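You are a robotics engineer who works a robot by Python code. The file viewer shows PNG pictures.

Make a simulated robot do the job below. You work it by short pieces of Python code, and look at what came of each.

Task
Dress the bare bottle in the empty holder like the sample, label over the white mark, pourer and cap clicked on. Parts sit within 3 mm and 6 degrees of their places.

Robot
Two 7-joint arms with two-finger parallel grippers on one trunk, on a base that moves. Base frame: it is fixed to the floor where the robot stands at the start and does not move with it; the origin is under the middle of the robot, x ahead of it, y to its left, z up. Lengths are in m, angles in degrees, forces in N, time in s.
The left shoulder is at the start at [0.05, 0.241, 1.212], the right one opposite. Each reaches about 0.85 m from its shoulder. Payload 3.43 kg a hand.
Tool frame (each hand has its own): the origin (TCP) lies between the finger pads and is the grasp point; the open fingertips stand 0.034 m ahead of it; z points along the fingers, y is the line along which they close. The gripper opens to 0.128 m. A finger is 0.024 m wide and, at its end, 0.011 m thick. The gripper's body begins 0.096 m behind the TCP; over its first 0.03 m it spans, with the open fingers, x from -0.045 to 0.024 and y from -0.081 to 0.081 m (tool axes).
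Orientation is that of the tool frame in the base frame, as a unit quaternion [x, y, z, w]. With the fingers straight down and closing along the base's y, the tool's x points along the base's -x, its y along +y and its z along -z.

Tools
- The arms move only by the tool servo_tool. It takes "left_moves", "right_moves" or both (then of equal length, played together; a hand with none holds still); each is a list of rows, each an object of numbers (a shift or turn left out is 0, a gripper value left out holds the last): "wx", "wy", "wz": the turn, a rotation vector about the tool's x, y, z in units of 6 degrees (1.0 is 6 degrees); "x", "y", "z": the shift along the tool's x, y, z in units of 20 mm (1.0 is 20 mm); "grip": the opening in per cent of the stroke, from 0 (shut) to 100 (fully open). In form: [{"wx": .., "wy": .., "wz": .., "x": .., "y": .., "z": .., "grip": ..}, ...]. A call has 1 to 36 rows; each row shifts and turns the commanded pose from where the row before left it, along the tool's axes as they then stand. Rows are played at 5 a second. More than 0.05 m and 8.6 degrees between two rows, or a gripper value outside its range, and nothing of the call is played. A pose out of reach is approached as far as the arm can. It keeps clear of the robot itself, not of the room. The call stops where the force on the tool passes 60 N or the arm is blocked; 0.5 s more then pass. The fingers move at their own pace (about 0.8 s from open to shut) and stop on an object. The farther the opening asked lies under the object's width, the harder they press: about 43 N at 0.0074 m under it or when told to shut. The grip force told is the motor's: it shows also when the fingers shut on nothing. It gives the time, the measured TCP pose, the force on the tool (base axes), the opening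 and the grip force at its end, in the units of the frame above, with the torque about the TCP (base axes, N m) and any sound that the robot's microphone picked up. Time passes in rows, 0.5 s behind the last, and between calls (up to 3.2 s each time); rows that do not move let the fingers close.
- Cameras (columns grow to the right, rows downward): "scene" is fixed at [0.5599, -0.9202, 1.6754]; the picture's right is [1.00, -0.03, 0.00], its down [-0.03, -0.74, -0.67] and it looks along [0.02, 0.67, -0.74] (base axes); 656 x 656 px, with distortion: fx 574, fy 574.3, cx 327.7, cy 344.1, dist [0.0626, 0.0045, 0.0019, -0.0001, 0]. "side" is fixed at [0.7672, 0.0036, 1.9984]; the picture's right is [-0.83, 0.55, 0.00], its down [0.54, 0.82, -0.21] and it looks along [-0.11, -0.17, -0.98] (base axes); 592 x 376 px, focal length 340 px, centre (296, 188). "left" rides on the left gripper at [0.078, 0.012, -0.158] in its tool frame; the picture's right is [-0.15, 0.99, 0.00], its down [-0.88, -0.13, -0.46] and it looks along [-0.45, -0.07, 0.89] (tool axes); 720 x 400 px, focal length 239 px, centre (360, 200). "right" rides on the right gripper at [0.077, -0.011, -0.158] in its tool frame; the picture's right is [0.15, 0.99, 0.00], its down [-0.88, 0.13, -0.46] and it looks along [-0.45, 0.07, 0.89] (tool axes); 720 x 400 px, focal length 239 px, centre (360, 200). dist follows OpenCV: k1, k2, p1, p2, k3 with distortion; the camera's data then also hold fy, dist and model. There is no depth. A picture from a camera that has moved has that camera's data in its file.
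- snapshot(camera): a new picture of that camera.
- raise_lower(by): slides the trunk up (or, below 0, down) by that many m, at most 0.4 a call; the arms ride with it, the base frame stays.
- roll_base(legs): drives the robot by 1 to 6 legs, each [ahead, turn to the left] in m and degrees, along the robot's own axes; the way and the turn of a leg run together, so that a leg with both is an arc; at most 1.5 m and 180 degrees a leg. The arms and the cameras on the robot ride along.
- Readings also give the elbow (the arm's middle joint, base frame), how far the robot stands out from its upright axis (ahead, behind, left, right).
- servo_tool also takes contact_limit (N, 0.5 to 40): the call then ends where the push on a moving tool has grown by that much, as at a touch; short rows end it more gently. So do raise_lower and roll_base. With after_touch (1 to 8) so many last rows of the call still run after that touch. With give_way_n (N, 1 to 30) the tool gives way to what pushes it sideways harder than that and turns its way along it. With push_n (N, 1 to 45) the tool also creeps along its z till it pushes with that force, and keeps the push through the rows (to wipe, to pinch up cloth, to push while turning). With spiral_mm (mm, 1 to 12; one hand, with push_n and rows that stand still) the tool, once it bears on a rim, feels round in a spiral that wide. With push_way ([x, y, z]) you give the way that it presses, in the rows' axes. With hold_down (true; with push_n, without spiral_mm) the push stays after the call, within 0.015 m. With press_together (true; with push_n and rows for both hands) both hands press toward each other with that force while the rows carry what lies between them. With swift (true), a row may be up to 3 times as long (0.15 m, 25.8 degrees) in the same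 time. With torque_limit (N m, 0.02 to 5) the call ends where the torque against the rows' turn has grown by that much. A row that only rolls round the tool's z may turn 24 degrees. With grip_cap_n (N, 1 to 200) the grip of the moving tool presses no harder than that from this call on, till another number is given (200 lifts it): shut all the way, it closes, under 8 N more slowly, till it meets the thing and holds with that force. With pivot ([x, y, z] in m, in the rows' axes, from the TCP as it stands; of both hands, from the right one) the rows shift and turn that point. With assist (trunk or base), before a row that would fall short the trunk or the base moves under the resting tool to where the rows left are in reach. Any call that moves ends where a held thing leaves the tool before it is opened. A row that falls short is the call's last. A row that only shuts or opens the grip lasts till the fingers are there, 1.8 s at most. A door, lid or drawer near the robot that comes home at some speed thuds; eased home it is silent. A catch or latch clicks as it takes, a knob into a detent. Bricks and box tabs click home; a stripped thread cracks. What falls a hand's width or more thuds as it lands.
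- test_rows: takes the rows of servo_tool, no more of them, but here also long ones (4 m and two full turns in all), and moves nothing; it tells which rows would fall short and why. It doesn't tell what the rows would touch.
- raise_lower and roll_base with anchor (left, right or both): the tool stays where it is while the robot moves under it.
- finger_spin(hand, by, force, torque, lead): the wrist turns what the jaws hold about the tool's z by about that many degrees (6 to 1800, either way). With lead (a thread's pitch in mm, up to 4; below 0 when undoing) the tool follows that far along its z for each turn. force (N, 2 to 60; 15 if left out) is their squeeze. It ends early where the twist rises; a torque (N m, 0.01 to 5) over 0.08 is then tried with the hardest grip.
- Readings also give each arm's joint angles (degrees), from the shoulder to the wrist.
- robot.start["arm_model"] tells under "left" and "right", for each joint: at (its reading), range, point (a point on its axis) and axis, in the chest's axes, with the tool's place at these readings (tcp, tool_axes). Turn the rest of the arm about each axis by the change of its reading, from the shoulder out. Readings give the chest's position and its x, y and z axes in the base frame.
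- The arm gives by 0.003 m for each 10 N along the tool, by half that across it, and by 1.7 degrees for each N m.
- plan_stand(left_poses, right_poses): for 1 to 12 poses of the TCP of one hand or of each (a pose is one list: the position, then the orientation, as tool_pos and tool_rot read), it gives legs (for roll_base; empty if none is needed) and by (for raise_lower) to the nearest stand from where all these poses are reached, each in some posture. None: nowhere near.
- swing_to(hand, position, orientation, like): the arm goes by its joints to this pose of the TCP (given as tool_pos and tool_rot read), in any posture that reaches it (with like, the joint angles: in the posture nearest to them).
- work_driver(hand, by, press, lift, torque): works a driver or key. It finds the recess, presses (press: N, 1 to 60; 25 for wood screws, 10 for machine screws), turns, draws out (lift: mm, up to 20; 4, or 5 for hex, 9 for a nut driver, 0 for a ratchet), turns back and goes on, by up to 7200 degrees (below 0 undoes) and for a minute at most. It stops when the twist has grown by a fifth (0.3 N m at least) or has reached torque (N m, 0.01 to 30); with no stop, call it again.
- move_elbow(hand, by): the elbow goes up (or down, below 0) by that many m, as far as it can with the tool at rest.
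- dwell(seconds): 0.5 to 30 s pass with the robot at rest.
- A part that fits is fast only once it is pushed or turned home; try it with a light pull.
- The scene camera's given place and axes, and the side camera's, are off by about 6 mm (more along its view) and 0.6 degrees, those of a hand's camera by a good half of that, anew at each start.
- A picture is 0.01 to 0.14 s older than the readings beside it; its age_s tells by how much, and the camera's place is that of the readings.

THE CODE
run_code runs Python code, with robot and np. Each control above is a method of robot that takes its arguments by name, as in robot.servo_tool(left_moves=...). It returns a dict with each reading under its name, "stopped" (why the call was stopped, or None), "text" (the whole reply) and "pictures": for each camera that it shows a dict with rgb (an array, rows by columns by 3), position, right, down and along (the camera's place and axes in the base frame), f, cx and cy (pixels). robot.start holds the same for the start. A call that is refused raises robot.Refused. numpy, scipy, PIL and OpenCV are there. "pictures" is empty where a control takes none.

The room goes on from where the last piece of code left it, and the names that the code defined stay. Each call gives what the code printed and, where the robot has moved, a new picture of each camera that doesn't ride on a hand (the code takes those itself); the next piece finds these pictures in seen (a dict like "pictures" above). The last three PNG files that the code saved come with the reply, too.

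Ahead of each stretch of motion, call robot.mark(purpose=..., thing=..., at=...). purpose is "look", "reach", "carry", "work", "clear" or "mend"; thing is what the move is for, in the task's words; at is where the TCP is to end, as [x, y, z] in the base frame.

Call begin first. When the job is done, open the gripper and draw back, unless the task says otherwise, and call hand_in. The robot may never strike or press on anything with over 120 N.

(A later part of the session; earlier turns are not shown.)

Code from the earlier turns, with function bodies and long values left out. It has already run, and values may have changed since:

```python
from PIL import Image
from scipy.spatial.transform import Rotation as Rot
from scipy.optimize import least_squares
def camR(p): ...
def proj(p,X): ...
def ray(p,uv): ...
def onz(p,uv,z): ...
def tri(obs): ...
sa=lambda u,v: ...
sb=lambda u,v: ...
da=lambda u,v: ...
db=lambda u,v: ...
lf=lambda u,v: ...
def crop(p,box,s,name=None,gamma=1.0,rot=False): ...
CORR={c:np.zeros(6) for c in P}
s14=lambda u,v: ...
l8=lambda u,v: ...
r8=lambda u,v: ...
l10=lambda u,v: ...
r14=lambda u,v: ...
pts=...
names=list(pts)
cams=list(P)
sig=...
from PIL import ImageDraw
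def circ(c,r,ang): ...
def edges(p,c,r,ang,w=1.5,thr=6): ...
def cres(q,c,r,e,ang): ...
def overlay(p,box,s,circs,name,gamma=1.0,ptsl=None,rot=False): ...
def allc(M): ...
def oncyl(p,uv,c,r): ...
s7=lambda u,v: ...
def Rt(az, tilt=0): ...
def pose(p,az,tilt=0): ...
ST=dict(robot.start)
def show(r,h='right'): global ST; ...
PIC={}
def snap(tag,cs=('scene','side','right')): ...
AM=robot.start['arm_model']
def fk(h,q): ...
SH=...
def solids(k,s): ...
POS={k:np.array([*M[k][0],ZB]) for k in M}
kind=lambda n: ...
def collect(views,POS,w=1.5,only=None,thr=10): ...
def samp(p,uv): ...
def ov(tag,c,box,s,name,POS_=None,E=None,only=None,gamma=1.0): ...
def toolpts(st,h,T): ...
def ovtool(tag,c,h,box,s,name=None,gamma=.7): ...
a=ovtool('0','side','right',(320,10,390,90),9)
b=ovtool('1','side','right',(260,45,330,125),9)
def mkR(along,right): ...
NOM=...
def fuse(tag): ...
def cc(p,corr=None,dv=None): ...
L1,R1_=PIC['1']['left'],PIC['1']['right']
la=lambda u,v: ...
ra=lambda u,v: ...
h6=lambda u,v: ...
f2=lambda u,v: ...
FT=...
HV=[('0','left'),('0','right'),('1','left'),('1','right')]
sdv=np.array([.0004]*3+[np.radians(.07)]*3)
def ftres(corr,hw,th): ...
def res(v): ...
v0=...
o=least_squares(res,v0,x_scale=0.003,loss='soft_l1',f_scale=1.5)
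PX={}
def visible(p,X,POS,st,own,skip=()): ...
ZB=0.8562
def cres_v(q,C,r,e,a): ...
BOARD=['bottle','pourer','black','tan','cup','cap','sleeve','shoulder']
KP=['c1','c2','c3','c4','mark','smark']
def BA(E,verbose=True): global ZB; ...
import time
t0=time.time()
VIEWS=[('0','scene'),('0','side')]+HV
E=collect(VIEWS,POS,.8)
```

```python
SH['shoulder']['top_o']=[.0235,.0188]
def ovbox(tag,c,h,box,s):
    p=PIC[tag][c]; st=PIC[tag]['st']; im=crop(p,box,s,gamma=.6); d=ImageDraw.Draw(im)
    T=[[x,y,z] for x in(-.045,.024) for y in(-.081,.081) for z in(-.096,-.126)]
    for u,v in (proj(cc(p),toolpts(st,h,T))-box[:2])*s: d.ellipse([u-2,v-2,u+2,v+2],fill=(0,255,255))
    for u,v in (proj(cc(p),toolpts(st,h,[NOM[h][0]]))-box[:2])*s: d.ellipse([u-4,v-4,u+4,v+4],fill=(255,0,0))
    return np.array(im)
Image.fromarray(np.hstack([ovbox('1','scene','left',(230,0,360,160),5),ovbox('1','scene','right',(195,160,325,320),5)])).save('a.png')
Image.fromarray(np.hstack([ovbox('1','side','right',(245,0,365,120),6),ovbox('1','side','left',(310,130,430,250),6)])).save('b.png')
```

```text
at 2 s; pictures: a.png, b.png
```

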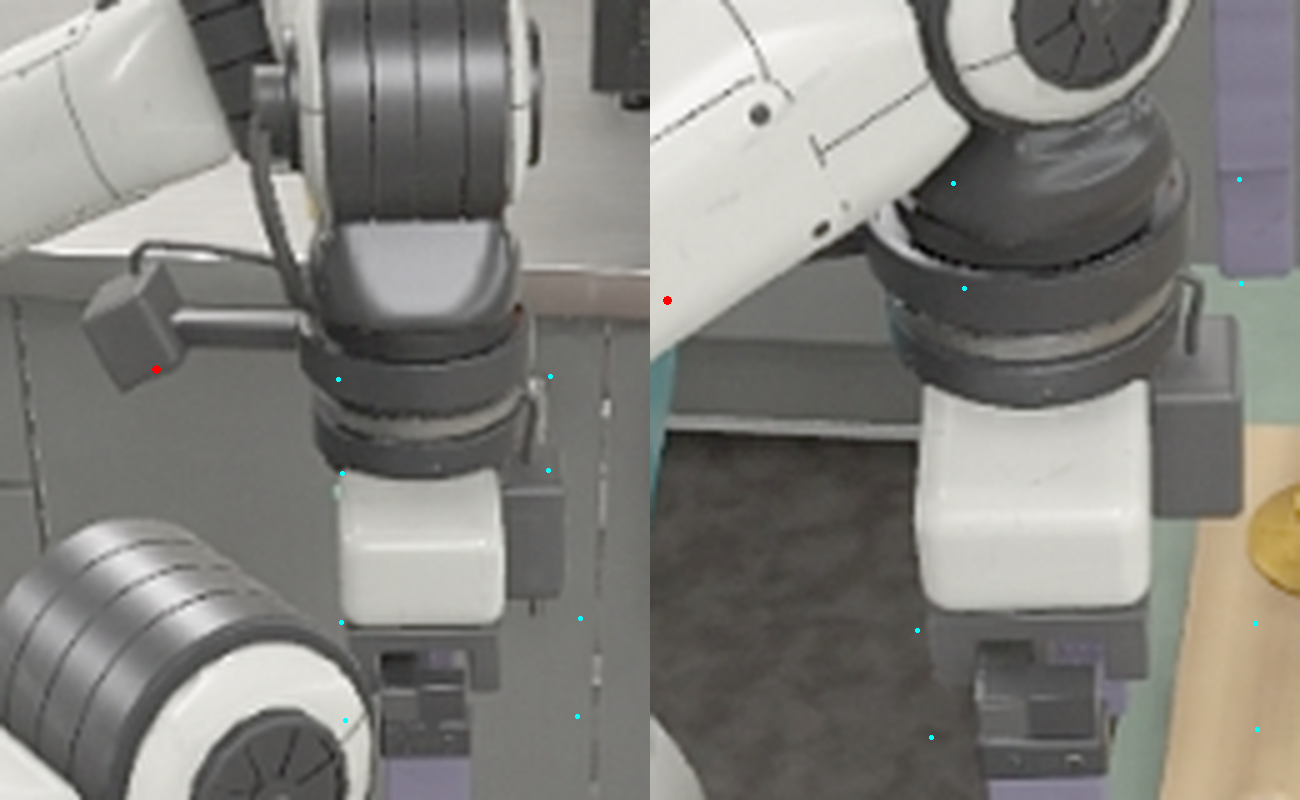

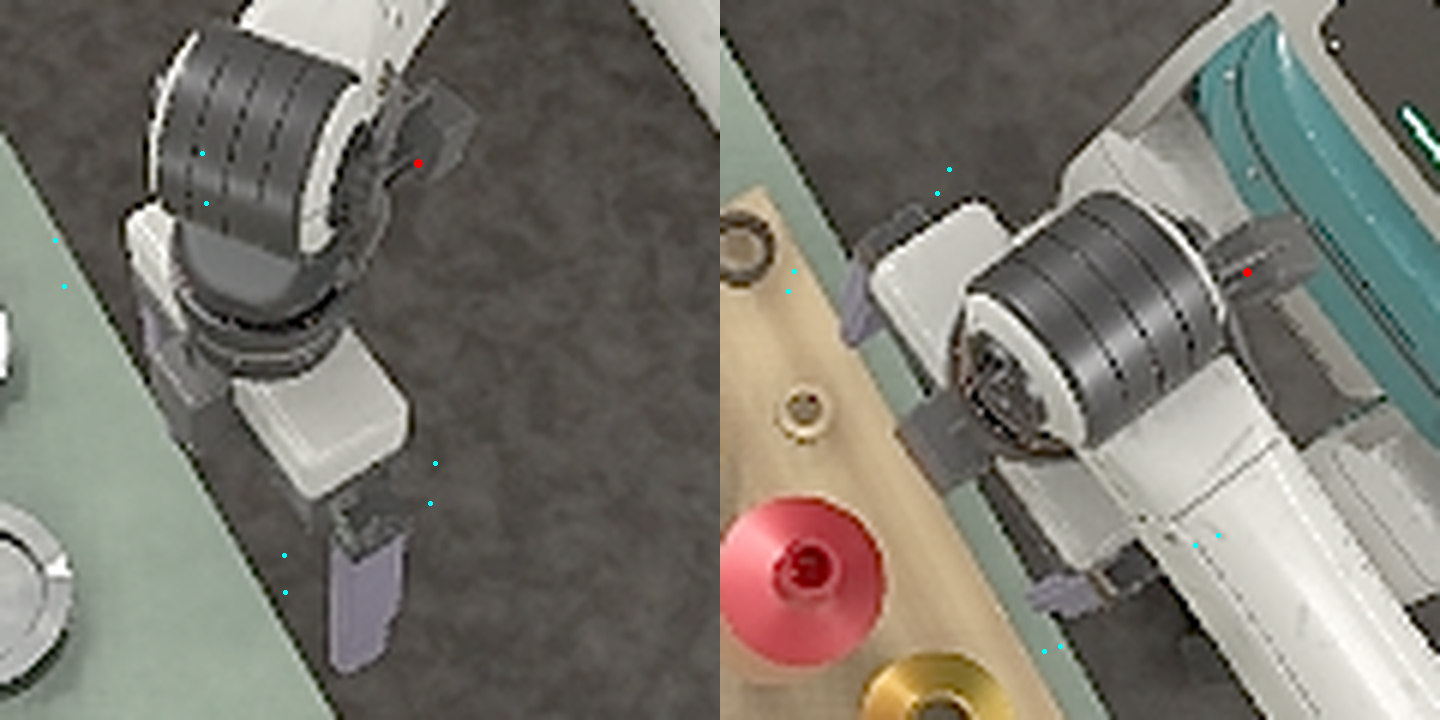

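```python
def cur(h='right'): return np.array(ST[h+'_tool_pos'],float),Rot.from_quat(ST[h+'_tool_rot'])
def poly(P,blend):
    P=[np.array(p,float) for p in P]; out=[P[0]]
    for i in range(1,len(P)-1):
        a,b,c=P[i-1:i+2]; la_,lb=np.linalg.norm(b-a),np.linalg.norm(c-b); bl=blend[i-1] if hasattr(blend,'__len__') else blend
        s=b+(a-b)/la_*min(bl,la_*(.95 if i==1 else .5)); e=b+(c-b)/lb*min(bl,lb*(.95 if i==len(P)-2 else .5))
        out+=[(1-t)**2*s+2*t*(1-t)*b+t*t*e for t in np.linspace(0,1,20)]
    out.append(P[-1]); out=np.array(out)
    return out,np.concatenate([[0],np.cumsum(np.linalg.norm(np.diff(out,axis=0),axis=1))])
def prof(n):
    k=min(3,max(1,n//3)); w=np.minimum(1,np.minimum(np.arange(1,n+1),np.arange(n,0,-1))/(k+1)); return np.cumsum(w)/w.sum()
def plan(p0,R0,way,R1=None,grip=None,blend=.08,v=.04,rf=(0,1),n=None,gat=0.0,wmax=7.5):
    R1=R0 if R1 is None else R1; pl,s=poly([p0]+list(way),blend); rv=(R0.inv()*R1).as_rotvec()
    for m in ([n] if n else range(1,37)):
        u=prof(m); ps=np.stack([np.interp(u*s[-1],s,pl[:,k]) for k in range(3)],1); fr=np.clip((u-rf[0])/(rf[1]-rf[0]),0,1)
        if np.diff(np.r_[0,u]).max()*s[-1]<=v and np.diff(np.r_[0,fr]).max()*np.degrees(np.linalg.norm(rv))<=wmax: break
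    return [(p,R0*Rot.from_rotvec(rv*f),(grip if (grip is not None and uu>=gat) else None)) for p,f,uu in zip(ps,fr,u)]
def torows(p0,R0,tr):
    rows=[]; p,R=np.array(p0),R0
    for q,Q,g in tr:
        d=R.inv().apply(q-p)/.02; w=np.degrees((R.inv()*Q).as_rotvec())/6
        row=dict(x=d[0],y=d[1],z=d[2],wx=w[0],wy=w[1],wz=w[2]); row={k:round(float(x),5) for k,x in row.items()}
        if g is not None: row['grip']=round(float(np.clip(g/.128*100,0,100)),2)
        rows.append(row); p,R=q,Q
    return rows
def fused(tag,h='right'): st=PIC[tag]['st']; return np.array(st[h+'_tool_pos']),Rot.from_quat(st[h+'_tool_rot'])
p0,R0=fused('1'); c=POS['cup']
tr=plan(p0,R0,[[c[0],c[1]-.01,1.04],[c[0],c[1],.937]],Rt(-42),grip=.108,blend=.1,rf=(0,.65)); rr=torows(p0,R0,tr)
pl,Rl=fused('1','left'); rl=torows(pl,Rl,plan(pl,Rl,[[.50,.36,1.156]],n=len(rr)))
print(len(rr)); print(robot.test_rows(right_moves=rr,left_moves=rl)['text'])
H=POS['holder']
t2=[(np.array(p),Rt(*a),None) for p,a in [([c[0],c[1],1.04],(-42,)),([c[0],c[1],.905],(-42,)),([c[0],c[1],.96],(-42,)),([H[0],H[1],.96],(-42,)),([H[0],H[1],.91],(-42,)),([H[0],H[1],1.19],(-42,)),([.74,-.036,.95],(-42,)),([.74,-.036,.9],(-42,)),([.611,.068,.9],(-42,))]]]
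print(robot.test_rows(right_moves=torows(p0,R0,t2))['text'])
```

```text
Traceback (most recent call last):
  File "code18", line 33
    t2=[(np.array(p),Rt(*a),None) for p,a in [([c[0],c[1],1.04],(-42,)),([c[0],c[1],.905],(-42,)),([c[0],c[1],.96],(-42,)),([H[0],H[1],.96],(-42,)),([H[0],H[1],.91],(-42,)),([H[0],H[1],1.19],(-42,)),([.74,-.036,.95],(-42,)),([.74,-.036,.9],(-42,)),([.611,.068,.9],(-42,))]]]
                                                                                                                                                                                                                                                                                 ^
SyntaxError: unmatched ']'
at 2 s; pictures: none, as the robot has not moved
```

```python
def cur(h='right'): return np.array(ST[h+'_tool_pos'],float),Rot.from_quat(ST[h+'_tool_rot'])
def poly(P,blend):
    P=[np.array(p,float) for p in P]; out=[P[0]]
    for i in range(1,len(P)-1):
        a,b,c=P[i-1:i+2]; la_,lb=np.linalg.norm(b-a),np.linalg.norm(c-b); bl=blend[i-1] if hasattr(blend,'__len__') else blend
        s=b+(a-b)/la_*min(bl,la_*(.95 if i==1 else .5)); e=b+(c-b)/lb*min(bl,lb*(.95 if i==len(P)-2 else .5))
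        out+=[(1-t)**2*s+2*t*(1-t)*b+t*t*e for t in np.linspace(0,1,20)]
    out.append(P[-1]); out=np.array(out)
    return out,np.concatenate([[0],np.cumsum(np.linalg.norm(np.diff(out,axis=0),axis=1))])
def prof(n):
    k=min(3,max(1,n//3)); w=np.minimum(1,np.minimum(np.arange(1,n+1),np.arange(n,0,-1))/(k+1)); return np.cumsum(w)/w.sum()
def plan(p0,R0,way,R1=None,grip=None,blend=.08,v=.04,rf=(0,1),n=None,gat=0.0,wmax=7.5):
    R1=R0 if R1 is None else R1; pl,s=poly([p0]+list(way),blend); rv=(R0.inv()*R1).as_rotvec()
    for m in ([n] if n else range(1,37)):
        u=prof(m); ps=np.stack([np.interp(u*s[-1],s,pl[:,k]) for k in range(3)],1); fr=np.clip((u-rf[0])/(rf[1]-rf[0]),0,1)
        if np.diff(np.r_[0,u]).max()*s[-1]<=v and np.diff(np.r_[0,fr]).max()*np.degrees(np.linalg.norm(rv))<=wmax: break
    return [(p,R0*Rot.from_rotvec(rv*f),(grip if (grip is not None and uu>=gat) else None)) for p,f,uu in zip(ps,fr,u)]
def torows(p0,R0,tr):
    rows=[]; p,R=np.array(p0),R0
    for q,Q,g in tr:
        d=R.inv().apply(q-p)/.02; w=np.degrees((R.inv()*Q).as_rotvec())/6
        row=dict(x=d[0],y=d[1],z=d[2],wx=w[0],wy=w[1],wz=w[2]); row={k:round(float(x),5) for k,x in row.items()}
        if g is not None: row['grip']=round(float(np.clip(g/.128*100,0,100)),2)
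        rows.append(row); p,R=q,Q
    return rows
def fused(tag,h='right'): st=PIC[tag]['st']; return np.array(st[h+'_tool_pos']),Rot.from_quat(st[h+'_tool_rot'])
p0,R0=fused('1'); c=POS['cup']
tr=plan(p0,R0,[[c[0],c[1]-.01,1.04],[c[0],c[1],.937]],Rt(-42),grip=.108,blend=.1,rf=(0,.65)); rr=torows(p0,R0,tr)
pl,Rl=fused('1','left'); rl=torows(pl,Rl,plan(pl,Rl,[[.50,.36,1.156]],n=len(rr)))
print(len(rr)); print(robot.test_rows(right_moves=rr,left_moves=rl)['text'])
H=POS['holder']
W=[[c[0],c[1],1.04],[c[0],c[1],.905],[c[0],c[1],.96],[H[0],H[1],.96],[H[0],H[1],.91],[H[0],H[1],1.19]]
print(robot.test_rows(right_moves=torows(p0,R0,[(np.array(p),Rt(-42),None) for p in W]),left_moves=[{'y':19.}]+[{}]*5)['text'])
```

```text
13
right hand would fall short: row 11, 12, 13 (row 11: joint 1, 2 at its end (1 is at the shoulder); short by 0.011 m and 0.0 degrees; another posture of the arm reaches the last pose; with assist the robot looks for a place from which the rows are in reach)
right hand would fall short: row 2, 3 (row 2: joint 1, 2 at its end (1 is at the shoulder); short by 0.1 m and 0.0 degrees; another posture of the arm reaches the last pose; with assist the robot looks for a place from which the rows are in reach)
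at 2 s; pictures: scene, side
```

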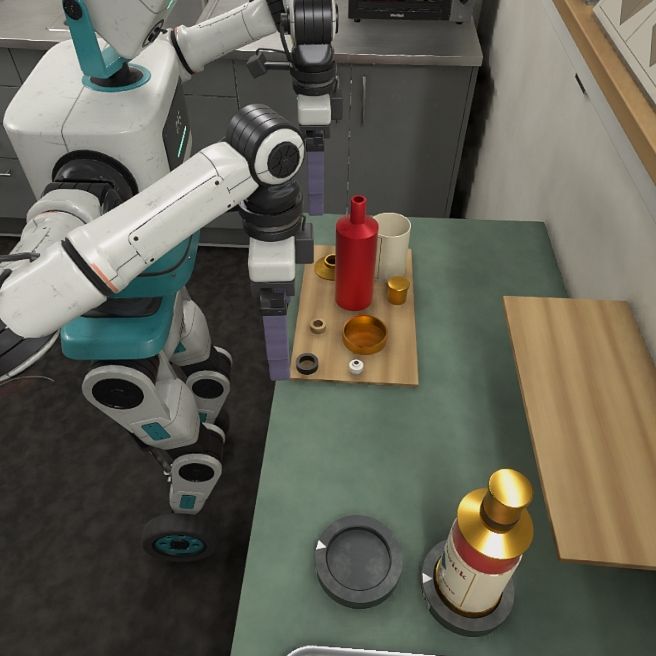

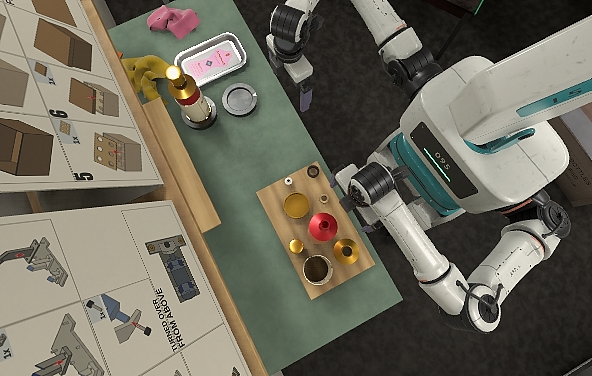

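```python
def fkw(h,q,st=None):
    st=st or ST; p,R=fk(h,q); C=np.array(st['chest axes']).T; return C@p+st['chest position'],C@R
def jpt(h,q,j):
    m=AM[h]; p=np.array(m['point'][j])
    for i in reversed(range(j)):
        a=np.array(m['axis'][i]); a=a/np.linalg.norm(a); o=np.array(m['point'][i]); p=o+Rot.from_rotvec(a*np.radians(q[i]-m['at'][i])).apply(p-o)
    return np.array(ST['chest axes']).T@p+ST['chest position']
def ik(h,p,R,q0,ez=None):
    rg=np.array(AM[h]['range'])
    def f(q):
        a,B=fkw(h,q); r=[(a-p)*1000,np.degrees((Rot.from_matrix(B)*R.inv()).as_rotvec())*3,(q-q0)*.01]
        if ez is not None: r.append([(jpt(h,q,3)[2]-ez)*50])
        return np.concatenate(r)
    o=least_squares(f,np.clip(q0,rg[:,0]+.1,rg[:,1]-.1),bounds=(rg[:,0],rg[:,1])); return o.x,np.linalg.norm(o.fun[:6])
q0=np.array(ST['right_joint angles'])
tgt=np.array([.655,-.20,1.02])
for ez in [1.18,1.22,1.26]:
    q1,e=ik('right',tgt,Rt(-42),np.array([100,40,-70,85,-70,95,-90.]),ez); print(q1.round(1),e,jpt('right',q1,3))
    for t in np.linspace(0,1,7):
        a,B=fkw('right',q0+(q1-q0)*t); print('   ',a,B[:,2])
for nm,p,a in [('holder top',[.62,-.585,1.19],(-42,)),('holder low',[.62,-.585,.91],(-42,)),('cap',[.74,-.036,.9],(-20,)),('shoulder',[.611,.068,.9],(-20,)),('sleeve',[.726,.059,.955],(0,50)),('sleeve top',[.62,-.585,1.23],(-10,50)),('sleeve low',[.62,-.585,.98],(-10,50))]:
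    for ez in [1.15,1.3]:
        q,e=ik('right',np.array(p),Rt(*a),q1,ez); print(nm,q.round(0),round(e,2),jpt('right',q,3))
```

```text
[ 80.9  43.5 -70.  103.9 -93.3 104.8 -78.9] 0.0015204199766741405 [ 0.4886 -0.4387  1.1804]
    [ 0.5197 -0.3948  1.1628] [-0.0008 -0.0025 -1.    ]
    [ 0.527  -0.4131  1.1227] [ 0.0106  0.1253 -0.9921]
    [ 0.5461 -0.4004  1.079 ] [ 0.0007  0.2343 -0.9722]
    [ 0.5744 -0.3608  1.0437] [-0.0305  0.2944 -0.9552]
    [ 0.6048 -0.3049  1.0228] [-0.0648  0.2804 -0.9577]
    [ 0.6315 -0.2467  1.016 ] [-0.0669  0.1802 -0.9814]
    [ 0.655 -0.2    1.02 ] [-0.  0. -1.]
[ 91.7  45.3 -84.  103.9 -87.1  96.7 -78.9] 0.0015517010549501542 [ 0.4849 -0.4452  1.22  ]
    [ 0.5197 -0.3948  1.1628] [-0.0008 -0.0025 -1.    ]
    [ 0.5284 -0.4086  1.1218] [ 0.0148  0.147  -0.989 ]
    [ 0.5499 -0.3896  1.0787] [ 0.008  0.273 -0.962]
    [ 0.5795 -0.3437  1.0456] [-0.0251  0.3405 -0.9399]
    [ 0.6084 -0.2848  1.0267] [-0.064   0.3221 -0.9445]
    [ 0.6321 -0.2312  1.0191] [-0.0682  0.2058 -0.9762]
    [ 0.655 -0.2    1.02 ] [-0.  0. -1.]
[102.7  45.1 -98.2 103.9 -81.1  88.7 -79.7] 0.0017191117448600278 [ 0.4805 -0.4447  1.2596]
    [ 0.5197 -0.3948  1.1628] [-0.0008 -0.0025 -1.    ]
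    [ 0.5299 -0.4035  1.1201] [ 0.0189  0.1737 -0.9846]
    [ 0.5541 -0.3763  1.0774] [ 0.0133  0.3201 -0.9473]
    [ 0.5847 -0.3222  1.0469] [-0.0253  0.3949 -0.9184]
    [ 0.6111 -0.2595  1.03  ] [-0.0711  0.3691 -0.9267]
    [ 0.6315 -0.2119  1.0211] [-0.0753  0.233  -0.9696]
    [ 0.655 -0.2    1.02 ] [-0.  0. -1.]
holder top [ 133.   68. -110.   60.  -87.  115. -148.] 0.65 [ 0.3554 -0.5202  1.297 ]
holder top [ 134.   68. -111.   60.  -86.  115. -148.] 0.0 [ 0.3554 -0.5195  1.2992]
holder low [  41.   76.  -39.   75. -101.   89. -143.] 0.01 [ 0.3234 -0.5368  1.1533]
holder low [ 123.   74. -147.   75.  -74.   69. -144.] 0.1 [ 0.3424 -0.5348  1.2495]
cap [  78.   10.  -85.   66. -102.   88. -104.] 0.0 [ 0.5548 -0.2723  1.1507]
cap [ 109.   -4. -144.   66.  -41.   55. -116.] 0.02 [ 0.5484 -0.2036  1.2961]
shoulder [  79.    2.  -91.   84. -101.   88.  -77.] 0.0 [ 0.5561 -0.2272  1.1504]
shoulder [ 109.   -9. -126.   84.  -63.   55.  -82.] 0.0 [ 0.5429 -0.1755  1.2986]
sleeve [  79.    4.  -99.   98. -152.   90.  -80.] 0.0 [ 0.5565 -0.2382  1.1506]
sleeve [ 109.  -10. -128.   98. -127.   67.  -54.] 0.0 [ 0.5418 -0.1718  1.2993]
sleeve top [ 164.  104. -115.  105. -104.   90. -171.] 0.02 [ 0.2456 -0.5454  1.1541]
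sleeve top [  55.  117.  -38.  105.  -77.   55. -171.] 0.01 [ 0.1548 -0.5222  1.2982]
sleeve low [ 114.  117. -119.  112. -113.   38. -167.] 0.01 [ 0.1433 -0.5248  1.1507]
sleeve low [  39.  113.  -71.  112. -132.   10. -124.] 0.01 [ 0.192  -0.5325  1.2975]
at 2 s; pictures: none, as the robot has not moved
```

```python
robot.mark(purpose='clear',thing='left hand away from the parts',at=[.50,.36,1.156])
show(robot.servo_tool(left_moves=rl),'left')
robot.mark(purpose='reach',thing='base cup',at=[float(c[0]),float(c[1]),.9055])
tgt=np.array([.660,-.185,1.01])
r=show(robot.swing_to(hand='right',position=tgt.tolist(),orientation=Rt(-42).as_quat().tolist(),like=[95,42,-88,102,-85,93,-79]))
print(r['right_joint angles'],r['right_elbow'],r['chest position'])
snap('2',('scene','side','left','right')); fuse('2')
ov('2','right',(130,0,720,330),3,'a.png')
```

```text
t 4.9 stopped None pos [0.4976 0.36   1.157 ] z [ 0.    -0.004 -1.   ] y [-0.006  1.    -0.004] F [0.2, 0.1, 0.2] T [-0.02, -0.01, 0.0] w 0.1282 gf 0.1
  > left joints allow a turn about the tool's z of: [40.0, -300.0]
t 8.8 stopped None pos [ 0.6616 -0.1845  1.0097] z [ 0.0012 -0.0026 -1.    ] y [ 0.6684  0.7438 -0.0012] F [0.9, 0.3, -0.2] T [0.01, 0.01, 0.0] w 0.1283 gf 0.1
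[93.0, 42.6, -87.9, 102.5, -87.0, 93.7, -77.8] [0.4965, -0.4357, 1.2259] [0.2007, 0.0008, 1.2113]
at 9 s; pictures: scene, side, a.png
```

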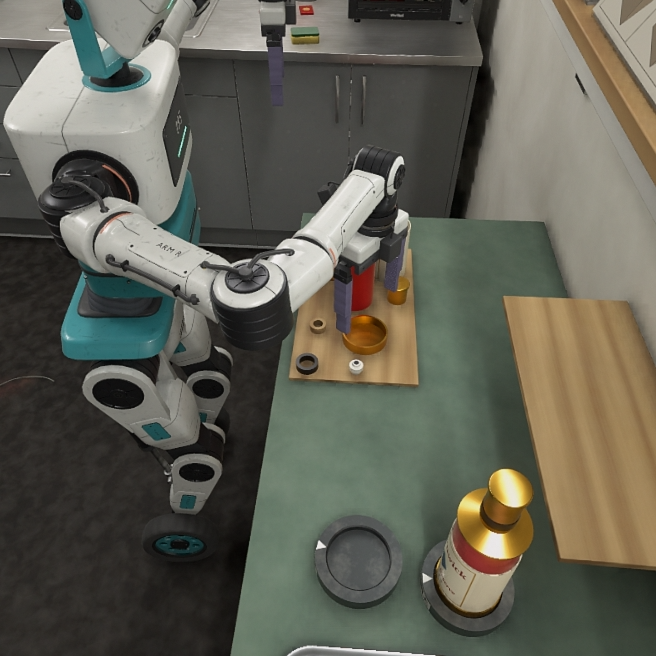

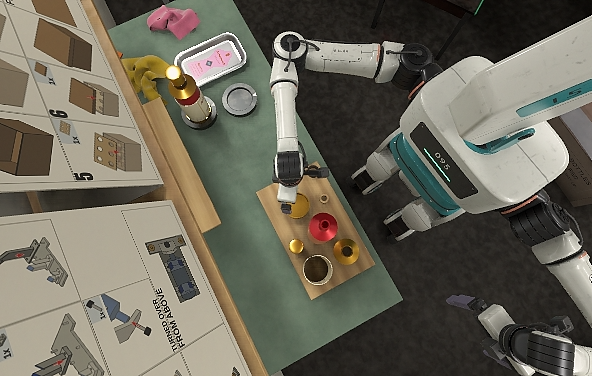

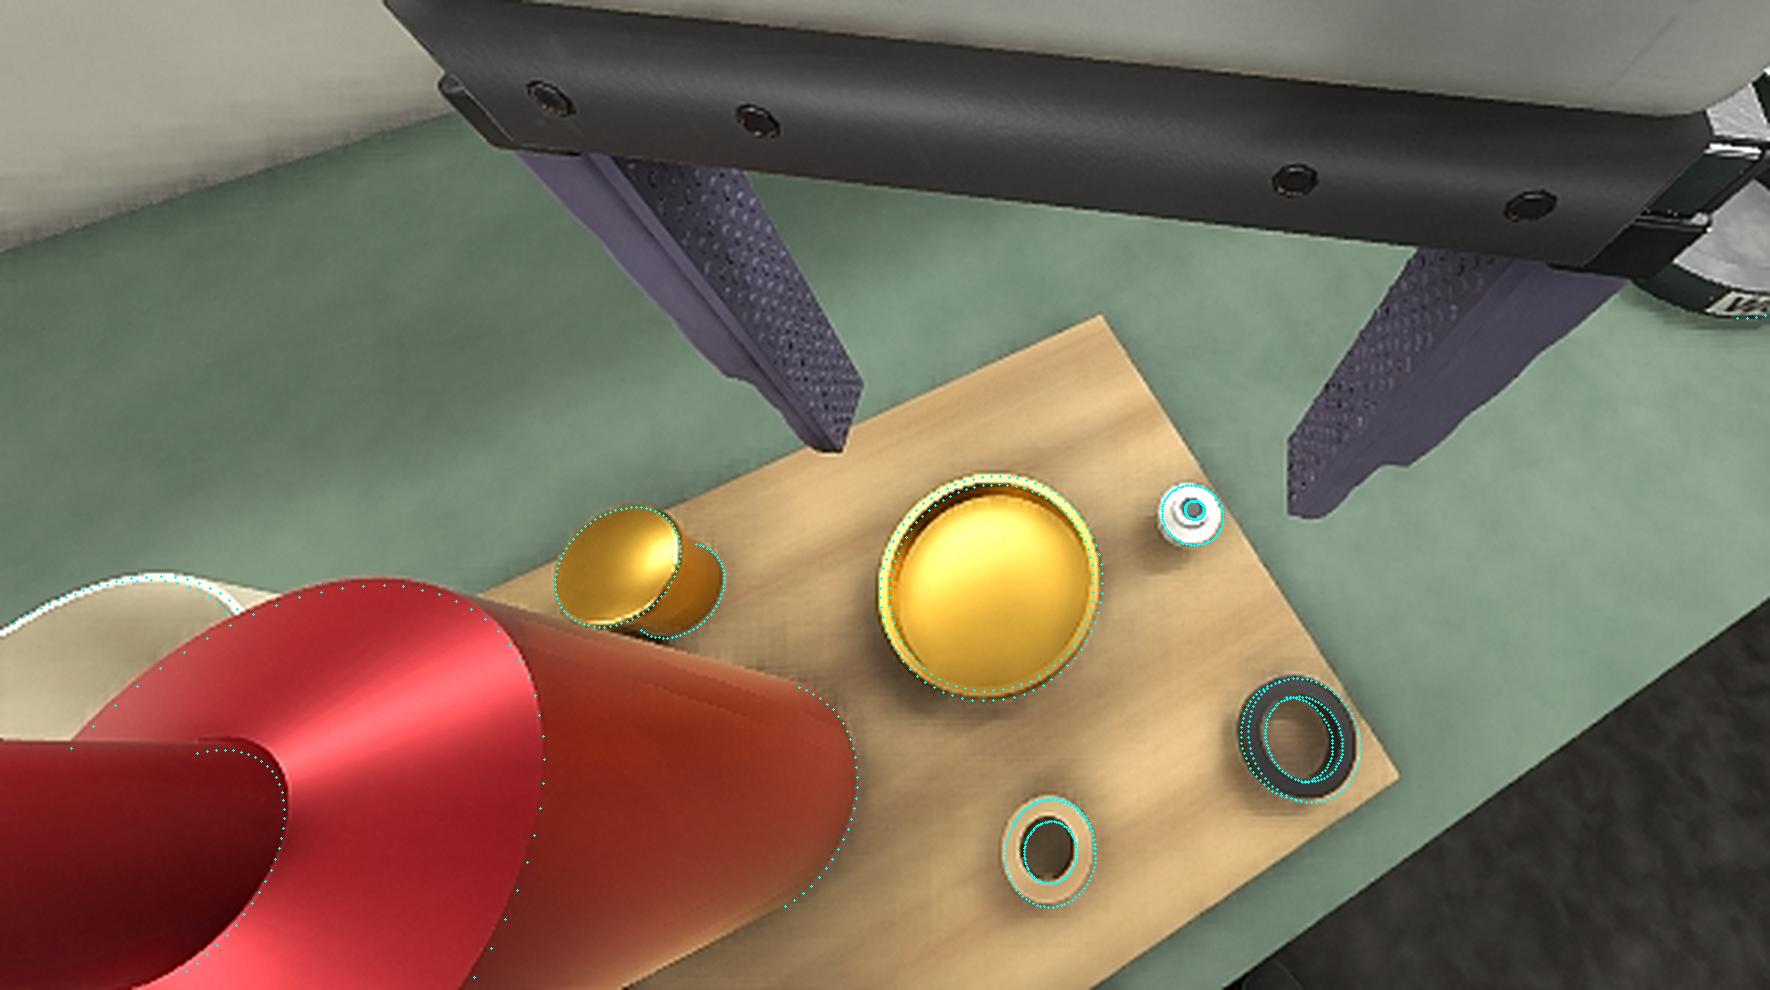

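```python
VIEWS+=[('2','right'),('2','left')]
E=collect(VIEWS[:-2],POS,.8)+collect(VIEWS[-2:],POS,2.0); BA(E,False)
SH['shoulder']['top_o']=[.0235,.0188]
E=collect(VIEWS,POS,.8); BA(E)
ov('2','left',(150,70,330,230),6,'a.png',E=E)
p0,R0=fused('2'); print(p0,np.degrees((R0*Rt(-42).inv()).as_rotvec()))
c=POS['cup'];H=POS['holder']
W=[[c[0],c[1],.95],[c[0],c[1],.905],[c[0],c[1],.96],[H[0],H[1],.96],[H[0],H[1],.91],[H[0],H[1],1.19]]
print(robot.test_rows(right_moves=torows(p0,R0,[(np.array(p),Rt(-42),None) for p in W]))['text'])
crop(PIC['2']['right'],(270,50,400,190),8,'b.png',rot=True)
```

```text
scene [ 2.2908 -4.0728 -4.7255] [-0.4135 -0.1167  0.1431]
side [ 0.7062 -1.5692  0.4088] [-0.1444  0.0174 -0.1637]
left [ 1.5444 -0.5269 -2.0478] [-0.23    0.0832  0.0302]
right [-3.3987 -0.8307 -4.0108] [-0.2529  0.3598 -0.2111]
0 left [ 0.4  0.  -0.7  0.1 -0.3  0.1]
0 right [-0.3  0.3 -0.1  0.5  0.8 -1. ]
1 left [ 0.5  0.1 -0.5 -1.   0.5 -0.3]
1 right [ 0.3 -0.9 -0.1 -1.2  0.4  0.5]
2 left [ 0.3 -0.2  0.1  0.5 -0.8  0.3]
2 right [-1.5 -0.7 -1.4 -0.6  0.2  0.1]
bottle [ 0.6499 -0.0333  0.8579]
cup [ 0.6638 -0.1484  0.8579]
cap [ 0.7403 -0.0351  0.8579]
sleeve [0.7271 0.0594 0.8579]
shoulder [0.6114 0.0682 0.8579]
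black [ 0.5503 -0.216   0.8579]
tan [ 0.573  -0.1174  0.8579]
pourer [ 0.6409 -0.2326  0.8579]
holder [ 0.6203 -0.5851  0.8487]
s_holder [ 0.7673 -0.6232  0.8487]
s_cup [ 0.7673 -0.6232  0.8615]
s_bottle [ 0.7673 -0.6232  0.8643]
s_sleeve [ 0.7673 -0.6232  0.8832]
s_shoulder [ 0.7673 -0.6232  1.0493]
s_black [ 0.7673 -0.6232  1.0751]
s_cap [ 0.7673 -0.6232  1.0866]
bottle {'top_o': [241.7, 13.3], 'top_i': [241.7, 9.0], 'neck': [196.7, 14.1], 'sh': [184.4, 39.8], 'bot': [2.4, 39.7]}
cup {'top_o': [21.3, 44.2], 'top_i': [20.9, 40.5], 'bot': [0.1, 43.4]}
cap {'top_o': [43.3, 22.1], 'bot': [-0.0, 20.0]}
sleeve {'top_o': [119.8, 42.6], 'top_i': [121.4, 41.3], 'bot': [-0.1, 42.9]}
shoulder {'top_o': [22.4, 19.3], 'top_i': [23.3, 15.8], 'bot': [1.5, 42.6]}
black {'top_o': [13.0, 21.0], 'top_i': [13.0, 14.6], 'bot': [0.0, 20.9], 'bot_i': [0.0, 14.7]}
tan {'top_o': [13.4, 16.0], 'top_i': [13.4, 9.5], 'bot': [-0.0, 15.8]}
pourer {'top_i': [25.8, 4.2], 'fl': [19.4, 13.0]}
holder {'top_o': [23.4, 62.0], 'top_i': [23.2, 46.7], 'bot': [0.0, 61.9], 'floor': [12.0, 44.7]}
[ 0.6616 -0.184   1.0094] [-0.1267 -0.0498  0.0515]
every row is in reach
at 9 s; pictures: scene, side, a.png, b.png
```

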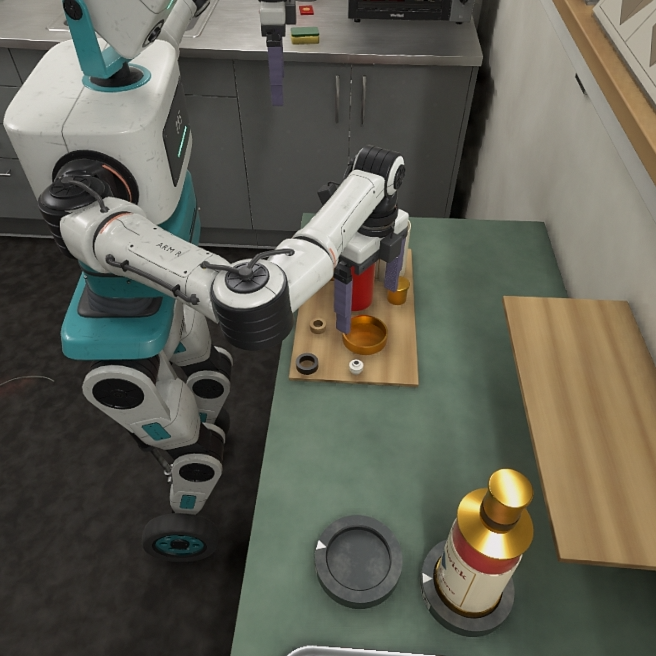

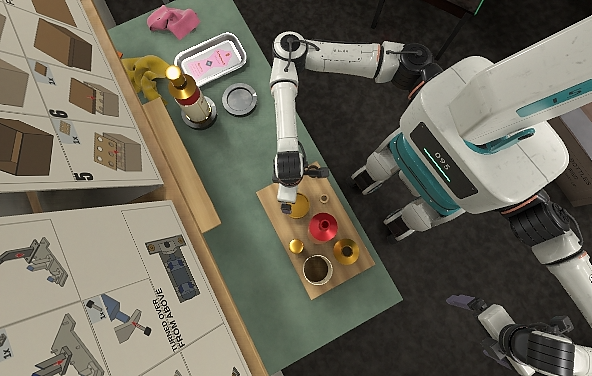

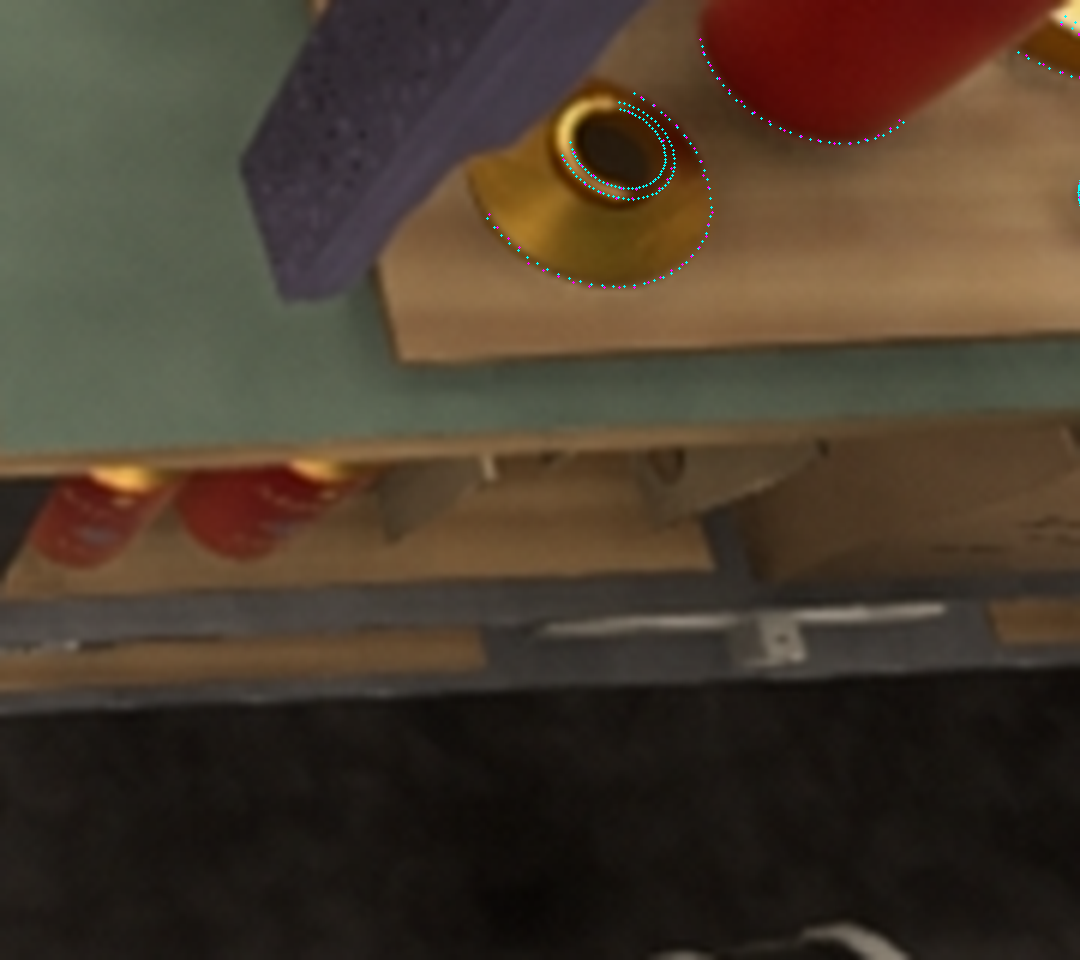

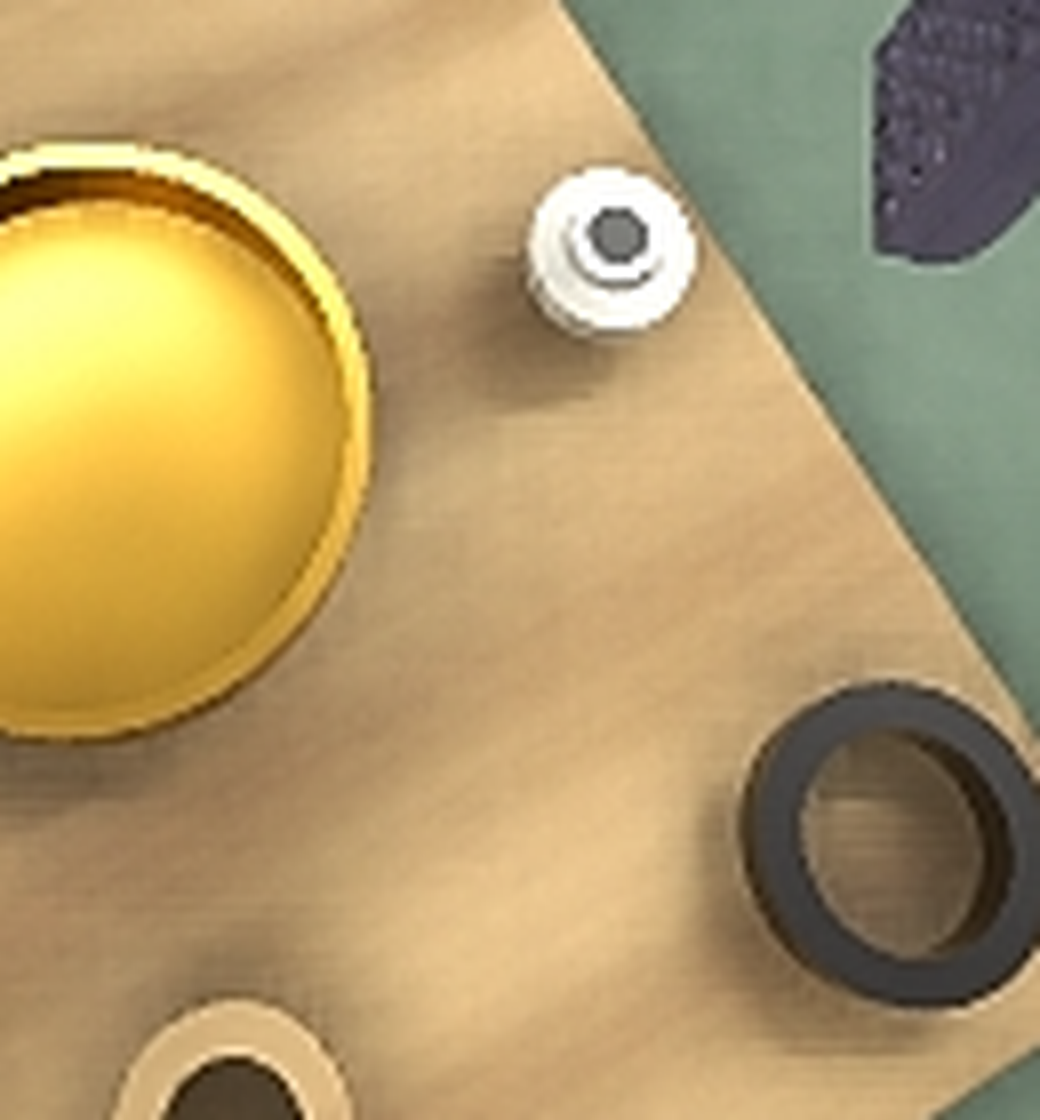

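```python
NT=[2]
def look(cs=('scene','side','right')):
    NT[0]+=1; t=str(NT[0]); snap(t,cs); fuse(t); p,R=fused(t)
    print('tag',t,'fused',p,'err mm',((p-CMD[0])*1000).round(1),'rot err',np.degrees((R*CMD[1].inv()).as_rotvec()).round(2),'q',ST['right_joint angles'],'elbow',ST['right_elbow'],'chest z',ST['chest position'][2]); return t
CMD=[np.array([.6612,-.1843,1.0096]),Rt(-42)]
def run(tr,**kw):
    rows=torows(CMD[0],CMD[1],tr); r=show(robot.servo_tool(right_moves=rows,**kw))
    if r['stopped'] or kw.get('push_n'): CMD[0]=np.array(r['right_tool_pos'])
    else: CMD[0]=np.array(tr[-1][0])
    CMD[1]=tr[-1][1]; return r
def test(tr): 
    t=robot.test_rows(right_moves=torows(CMD[0],CMD[1],tr))['text']; print(len(tr),'rows:',t); return t.startswith('every')
def hold(n,g=None): return [(CMD[0].copy(),CMD[1],g)]*n
tr=plan(*CMD,[[c[0],c[1],.96],[c[0],c[1],.9056]],grip=.104,v=.022,blend=.03)
run(tr); t=look()
ov(t,'right',(180,40,560,300),4,'a.png')
ovtool(t,'scene','right',(320,280,410,380),9,'b.png')
```

```text
t 10.7 stopped None pos [ 0.6638 -0.1477  0.9053] z [ 0.0004 -0.0044 -1.    ] y [ 0.6684  0.7438 -0.003 ] F [0.6, 0.7, -0.1] T [0.01, -0.04, 0.03] w 0.104 gf 0.0
  > right joints allow a turn about the tool's z of: [250.0, -90.0]
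tag 3 fused [ 0.664  -0.1468  0.9048] err mm [ 0.2  1.6 -0.8] rot err [-0.12 -0.06  0.1 ] q [82.7, 36.0, -93.2, 98.8, -97.2, 83.7, -74.4] elbow [0.5111, -0.4051, 1.1798] chest z 1.2113
at 11 s; pictures: scene, side, a.png, b.png
```

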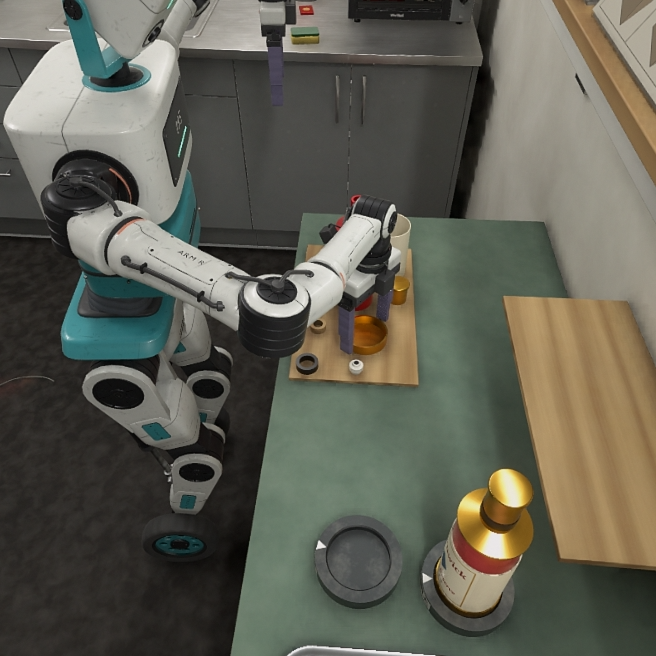

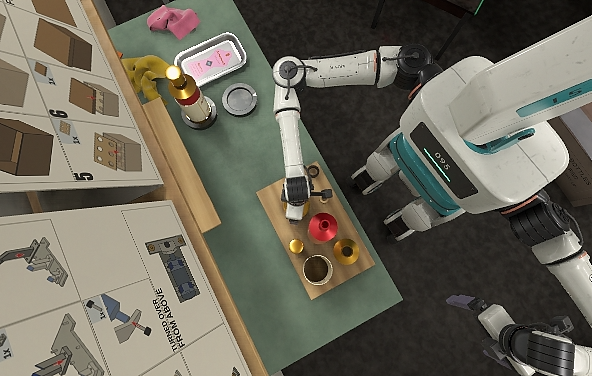

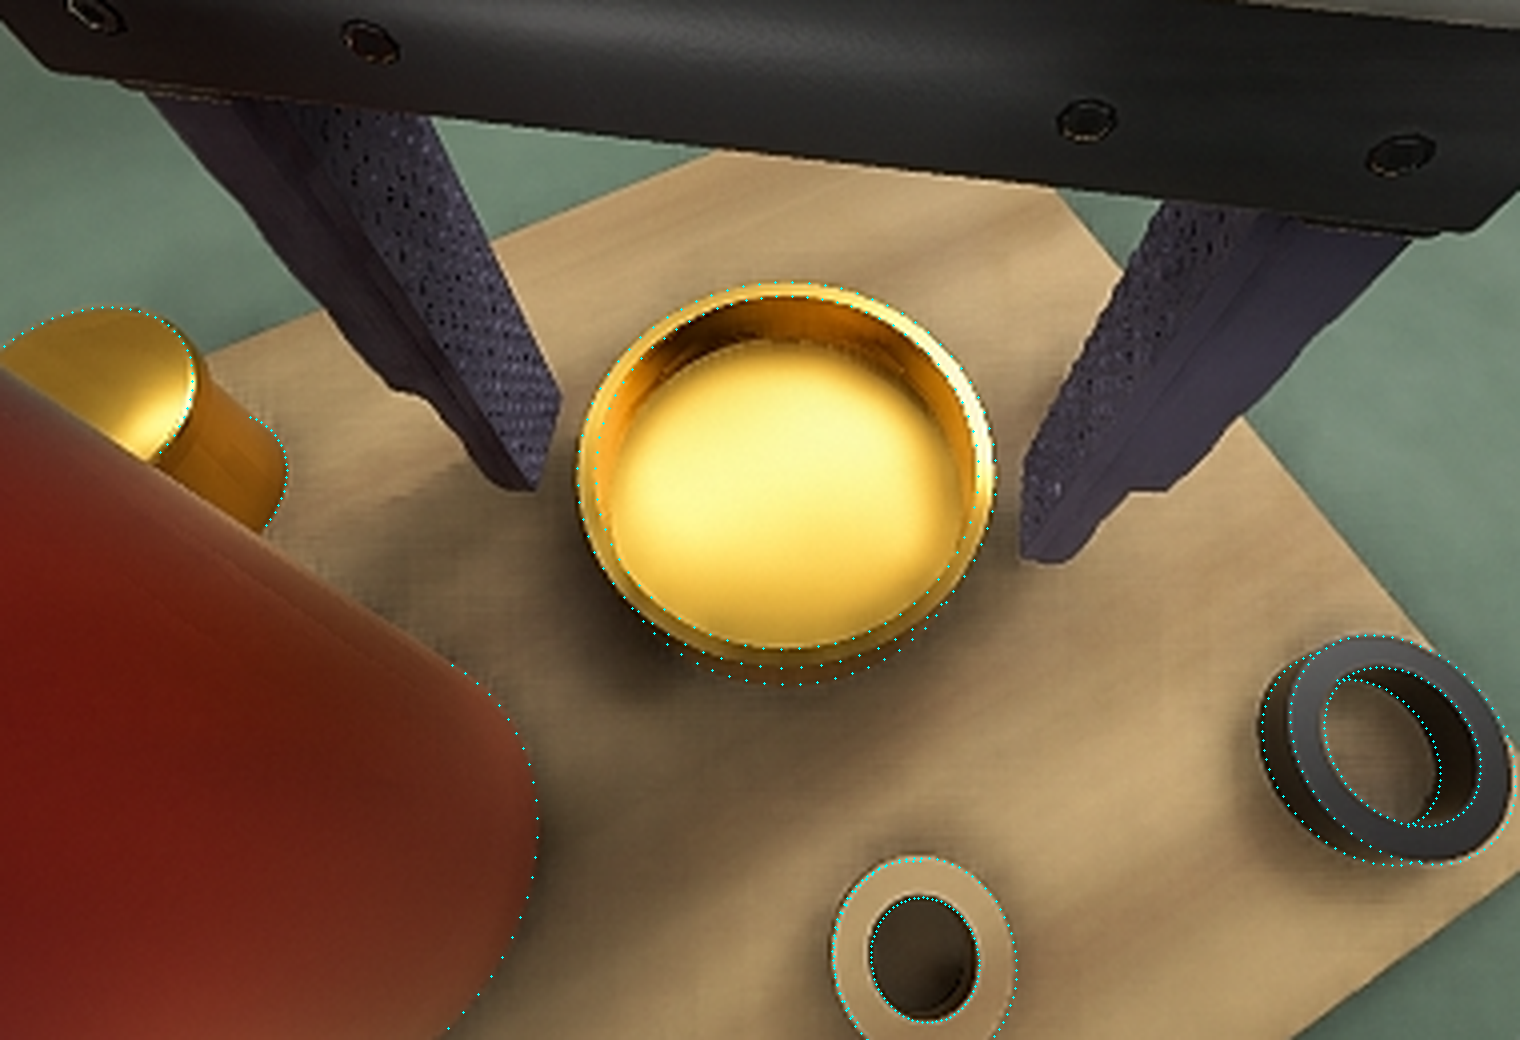

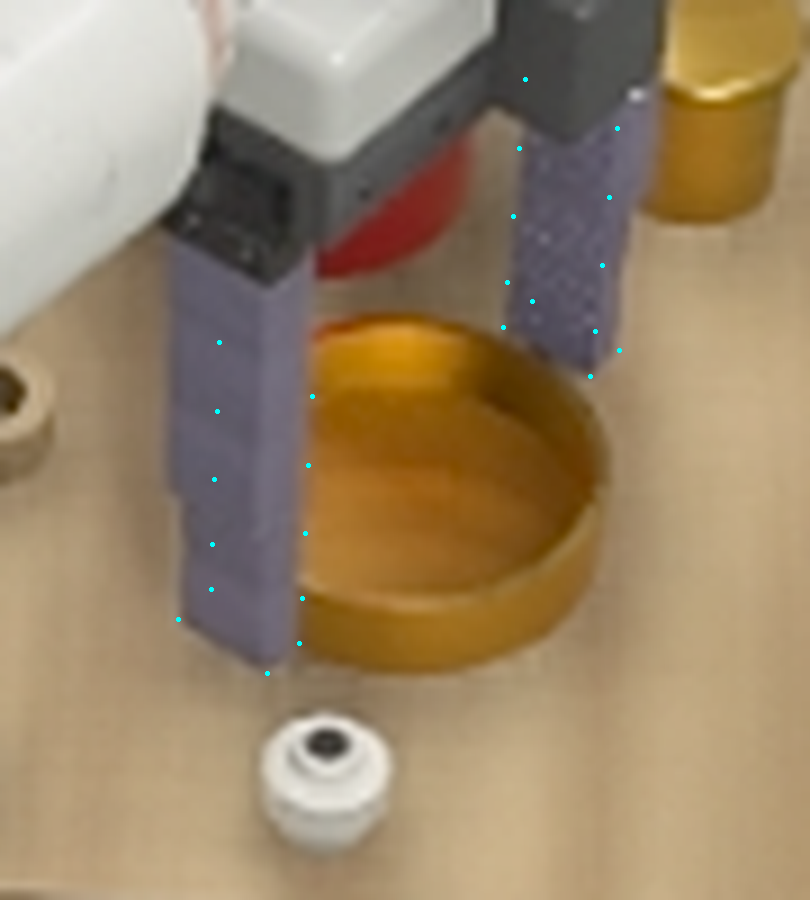

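```python
VIEWS+=[('3','right')]
E=collect(VIEWS[:-1],POS,.8)+collect(VIEWS[-1:],POS,1.2); BA(E)
CMD[0]=CMD[0]+np.array([.0002,.001,-.0005])
robot.mark(purpose='reach',thing='base cup',at=CMD[0].tolist())
run(hold(1,0.0),grip_cap_n=15); t=look()
ov(t,'right',(180,40,560,300),4,'a.png')
```

```text
scene [ 2.2826 -3.7832 -5.0689] [-0.4228 -0.1227  0.1444]
side [ 0.7988 -1.2707  0.2188] [-0.1545  0.0264 -0.1618]
left [ 1.5919 -0.5686 -2.0831] [-0.2174  0.0874  0.0273]
right [-3.3497 -0.8849 -4.1899] [-0.2346  0.3777 -0.2153]
0 left [ 0.5 -0.  -0.7  0.1 -0.3  0.1]
0 right [-0.3  0.2 -0.1  0.3  0.7 -1. ]
1 left [ 0.6  0.2 -0.6 -1.   0.5 -0.3]
1 right [ 0.3 -0.9  0.1 -1.3  0.3  0.6]
2 left [ 0.4 -0.2  0.2  0.5 -0.9  0.3]
2 right [-1.3 -0.7 -0.8 -0.4  0.3  0.1]
3 right [-0.4  0.1 -1.1  0.1  0.2 -0.1]
bottle [ 0.6501 -0.0333  0.8577]
cup [ 0.664  -0.1484  0.8577]
cap [ 0.7405 -0.0353  0.8577]
sleeve [0.7273 0.0595 0.8577]
shoulder [0.6115 0.0683 0.8577]
black [ 0.5504 -0.216   0.8577]
tan [ 0.5732 -0.1174  0.8577]
pourer [ 0.641  -0.2326  0.8577]
holder [ 0.6204 -0.5853  0.8487]
s_holder [ 0.7675 -0.6234  0.8487]
s_cup [ 0.7675 -0.6234  0.8613]
s_bottle [ 0.7675 -0.6234  0.8643]
s_sleeve [ 0.7675 -0.6234  0.8823]
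s_shoulder [ 0.7675 -0.6234  1.0488]
s_black [ 0.7675 -0.6234  1.0746]
s_cap [ 0.7675 -0.6234  1.0862]
bottle {'top_o': [241.8, 13.3], 'top_i': [241.8, 9.0], 'neck': [196.9, 14.2], 'sh': [184.6, 39.9], 'bot': [2.8, 39.9]}
cup {'top_o': [21.4, 44.1], 'top_i': [21.2, 40.6], 'bot': [0.2, 43.5]}
cap {'top_o': [43.4, 22.2], 'bot': [0.0, 19.9]}
sleeve {'top_o': [119.8, 42.7], 'top_i': [121.6, 41.2], 'bot': [-0.1, 42.7]}
shoulder {'top_o': [22.5, 19.4], 'top_i': [23.4, 15.8], 'bot': [1.7, 42.6]}
black {'top_o': [13.2, 21.0], 'top_i': [13.2, 14.7], 'bot': [-0.0, 20.9], 'bot_i': [-0.0, 14.6]}
tan {'top_o': [13.5, 16.0], 'top_i': [13.4, 9.6], 'bot': [-0.0, 15.7]}
pourer {'top_i': [25.8, 4.2], 'fl': [19.5, 13.0]}
holder {'top_o': [23.3, 62.1], 'top_i': [23.1, 46.7], 'bot': [-0.0, 61.9], 'floor': [12.2, 44.6]}
t 12.5 stopped None pos [ 0.6638 -0.1477  0.9051] z [ 0.0004 -0.0044 -1.    ] y [ 0.6684  0.7438 -0.003 ] F [-0.2, -0.3, 0.1] T [-0.02, 0.0, 0.01] w 0.0874 gf 12.7
  > right joints allow a turn about the tool's z of: [250.0, -90.0]
tag 4 fused [ 0.664  -0.1469  0.9047] err mm [-0.   0.6 -0.4] rot err [-0.13 -0.06  0.1 ] q [82.7, 35.9, -93.2, 98.8, -97.2, 83.7, -74.4] elbow [0.5111, -0.4051, 1.1798] chest z 1.2113
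at 13 s; pictures: scene, side, a.png
```

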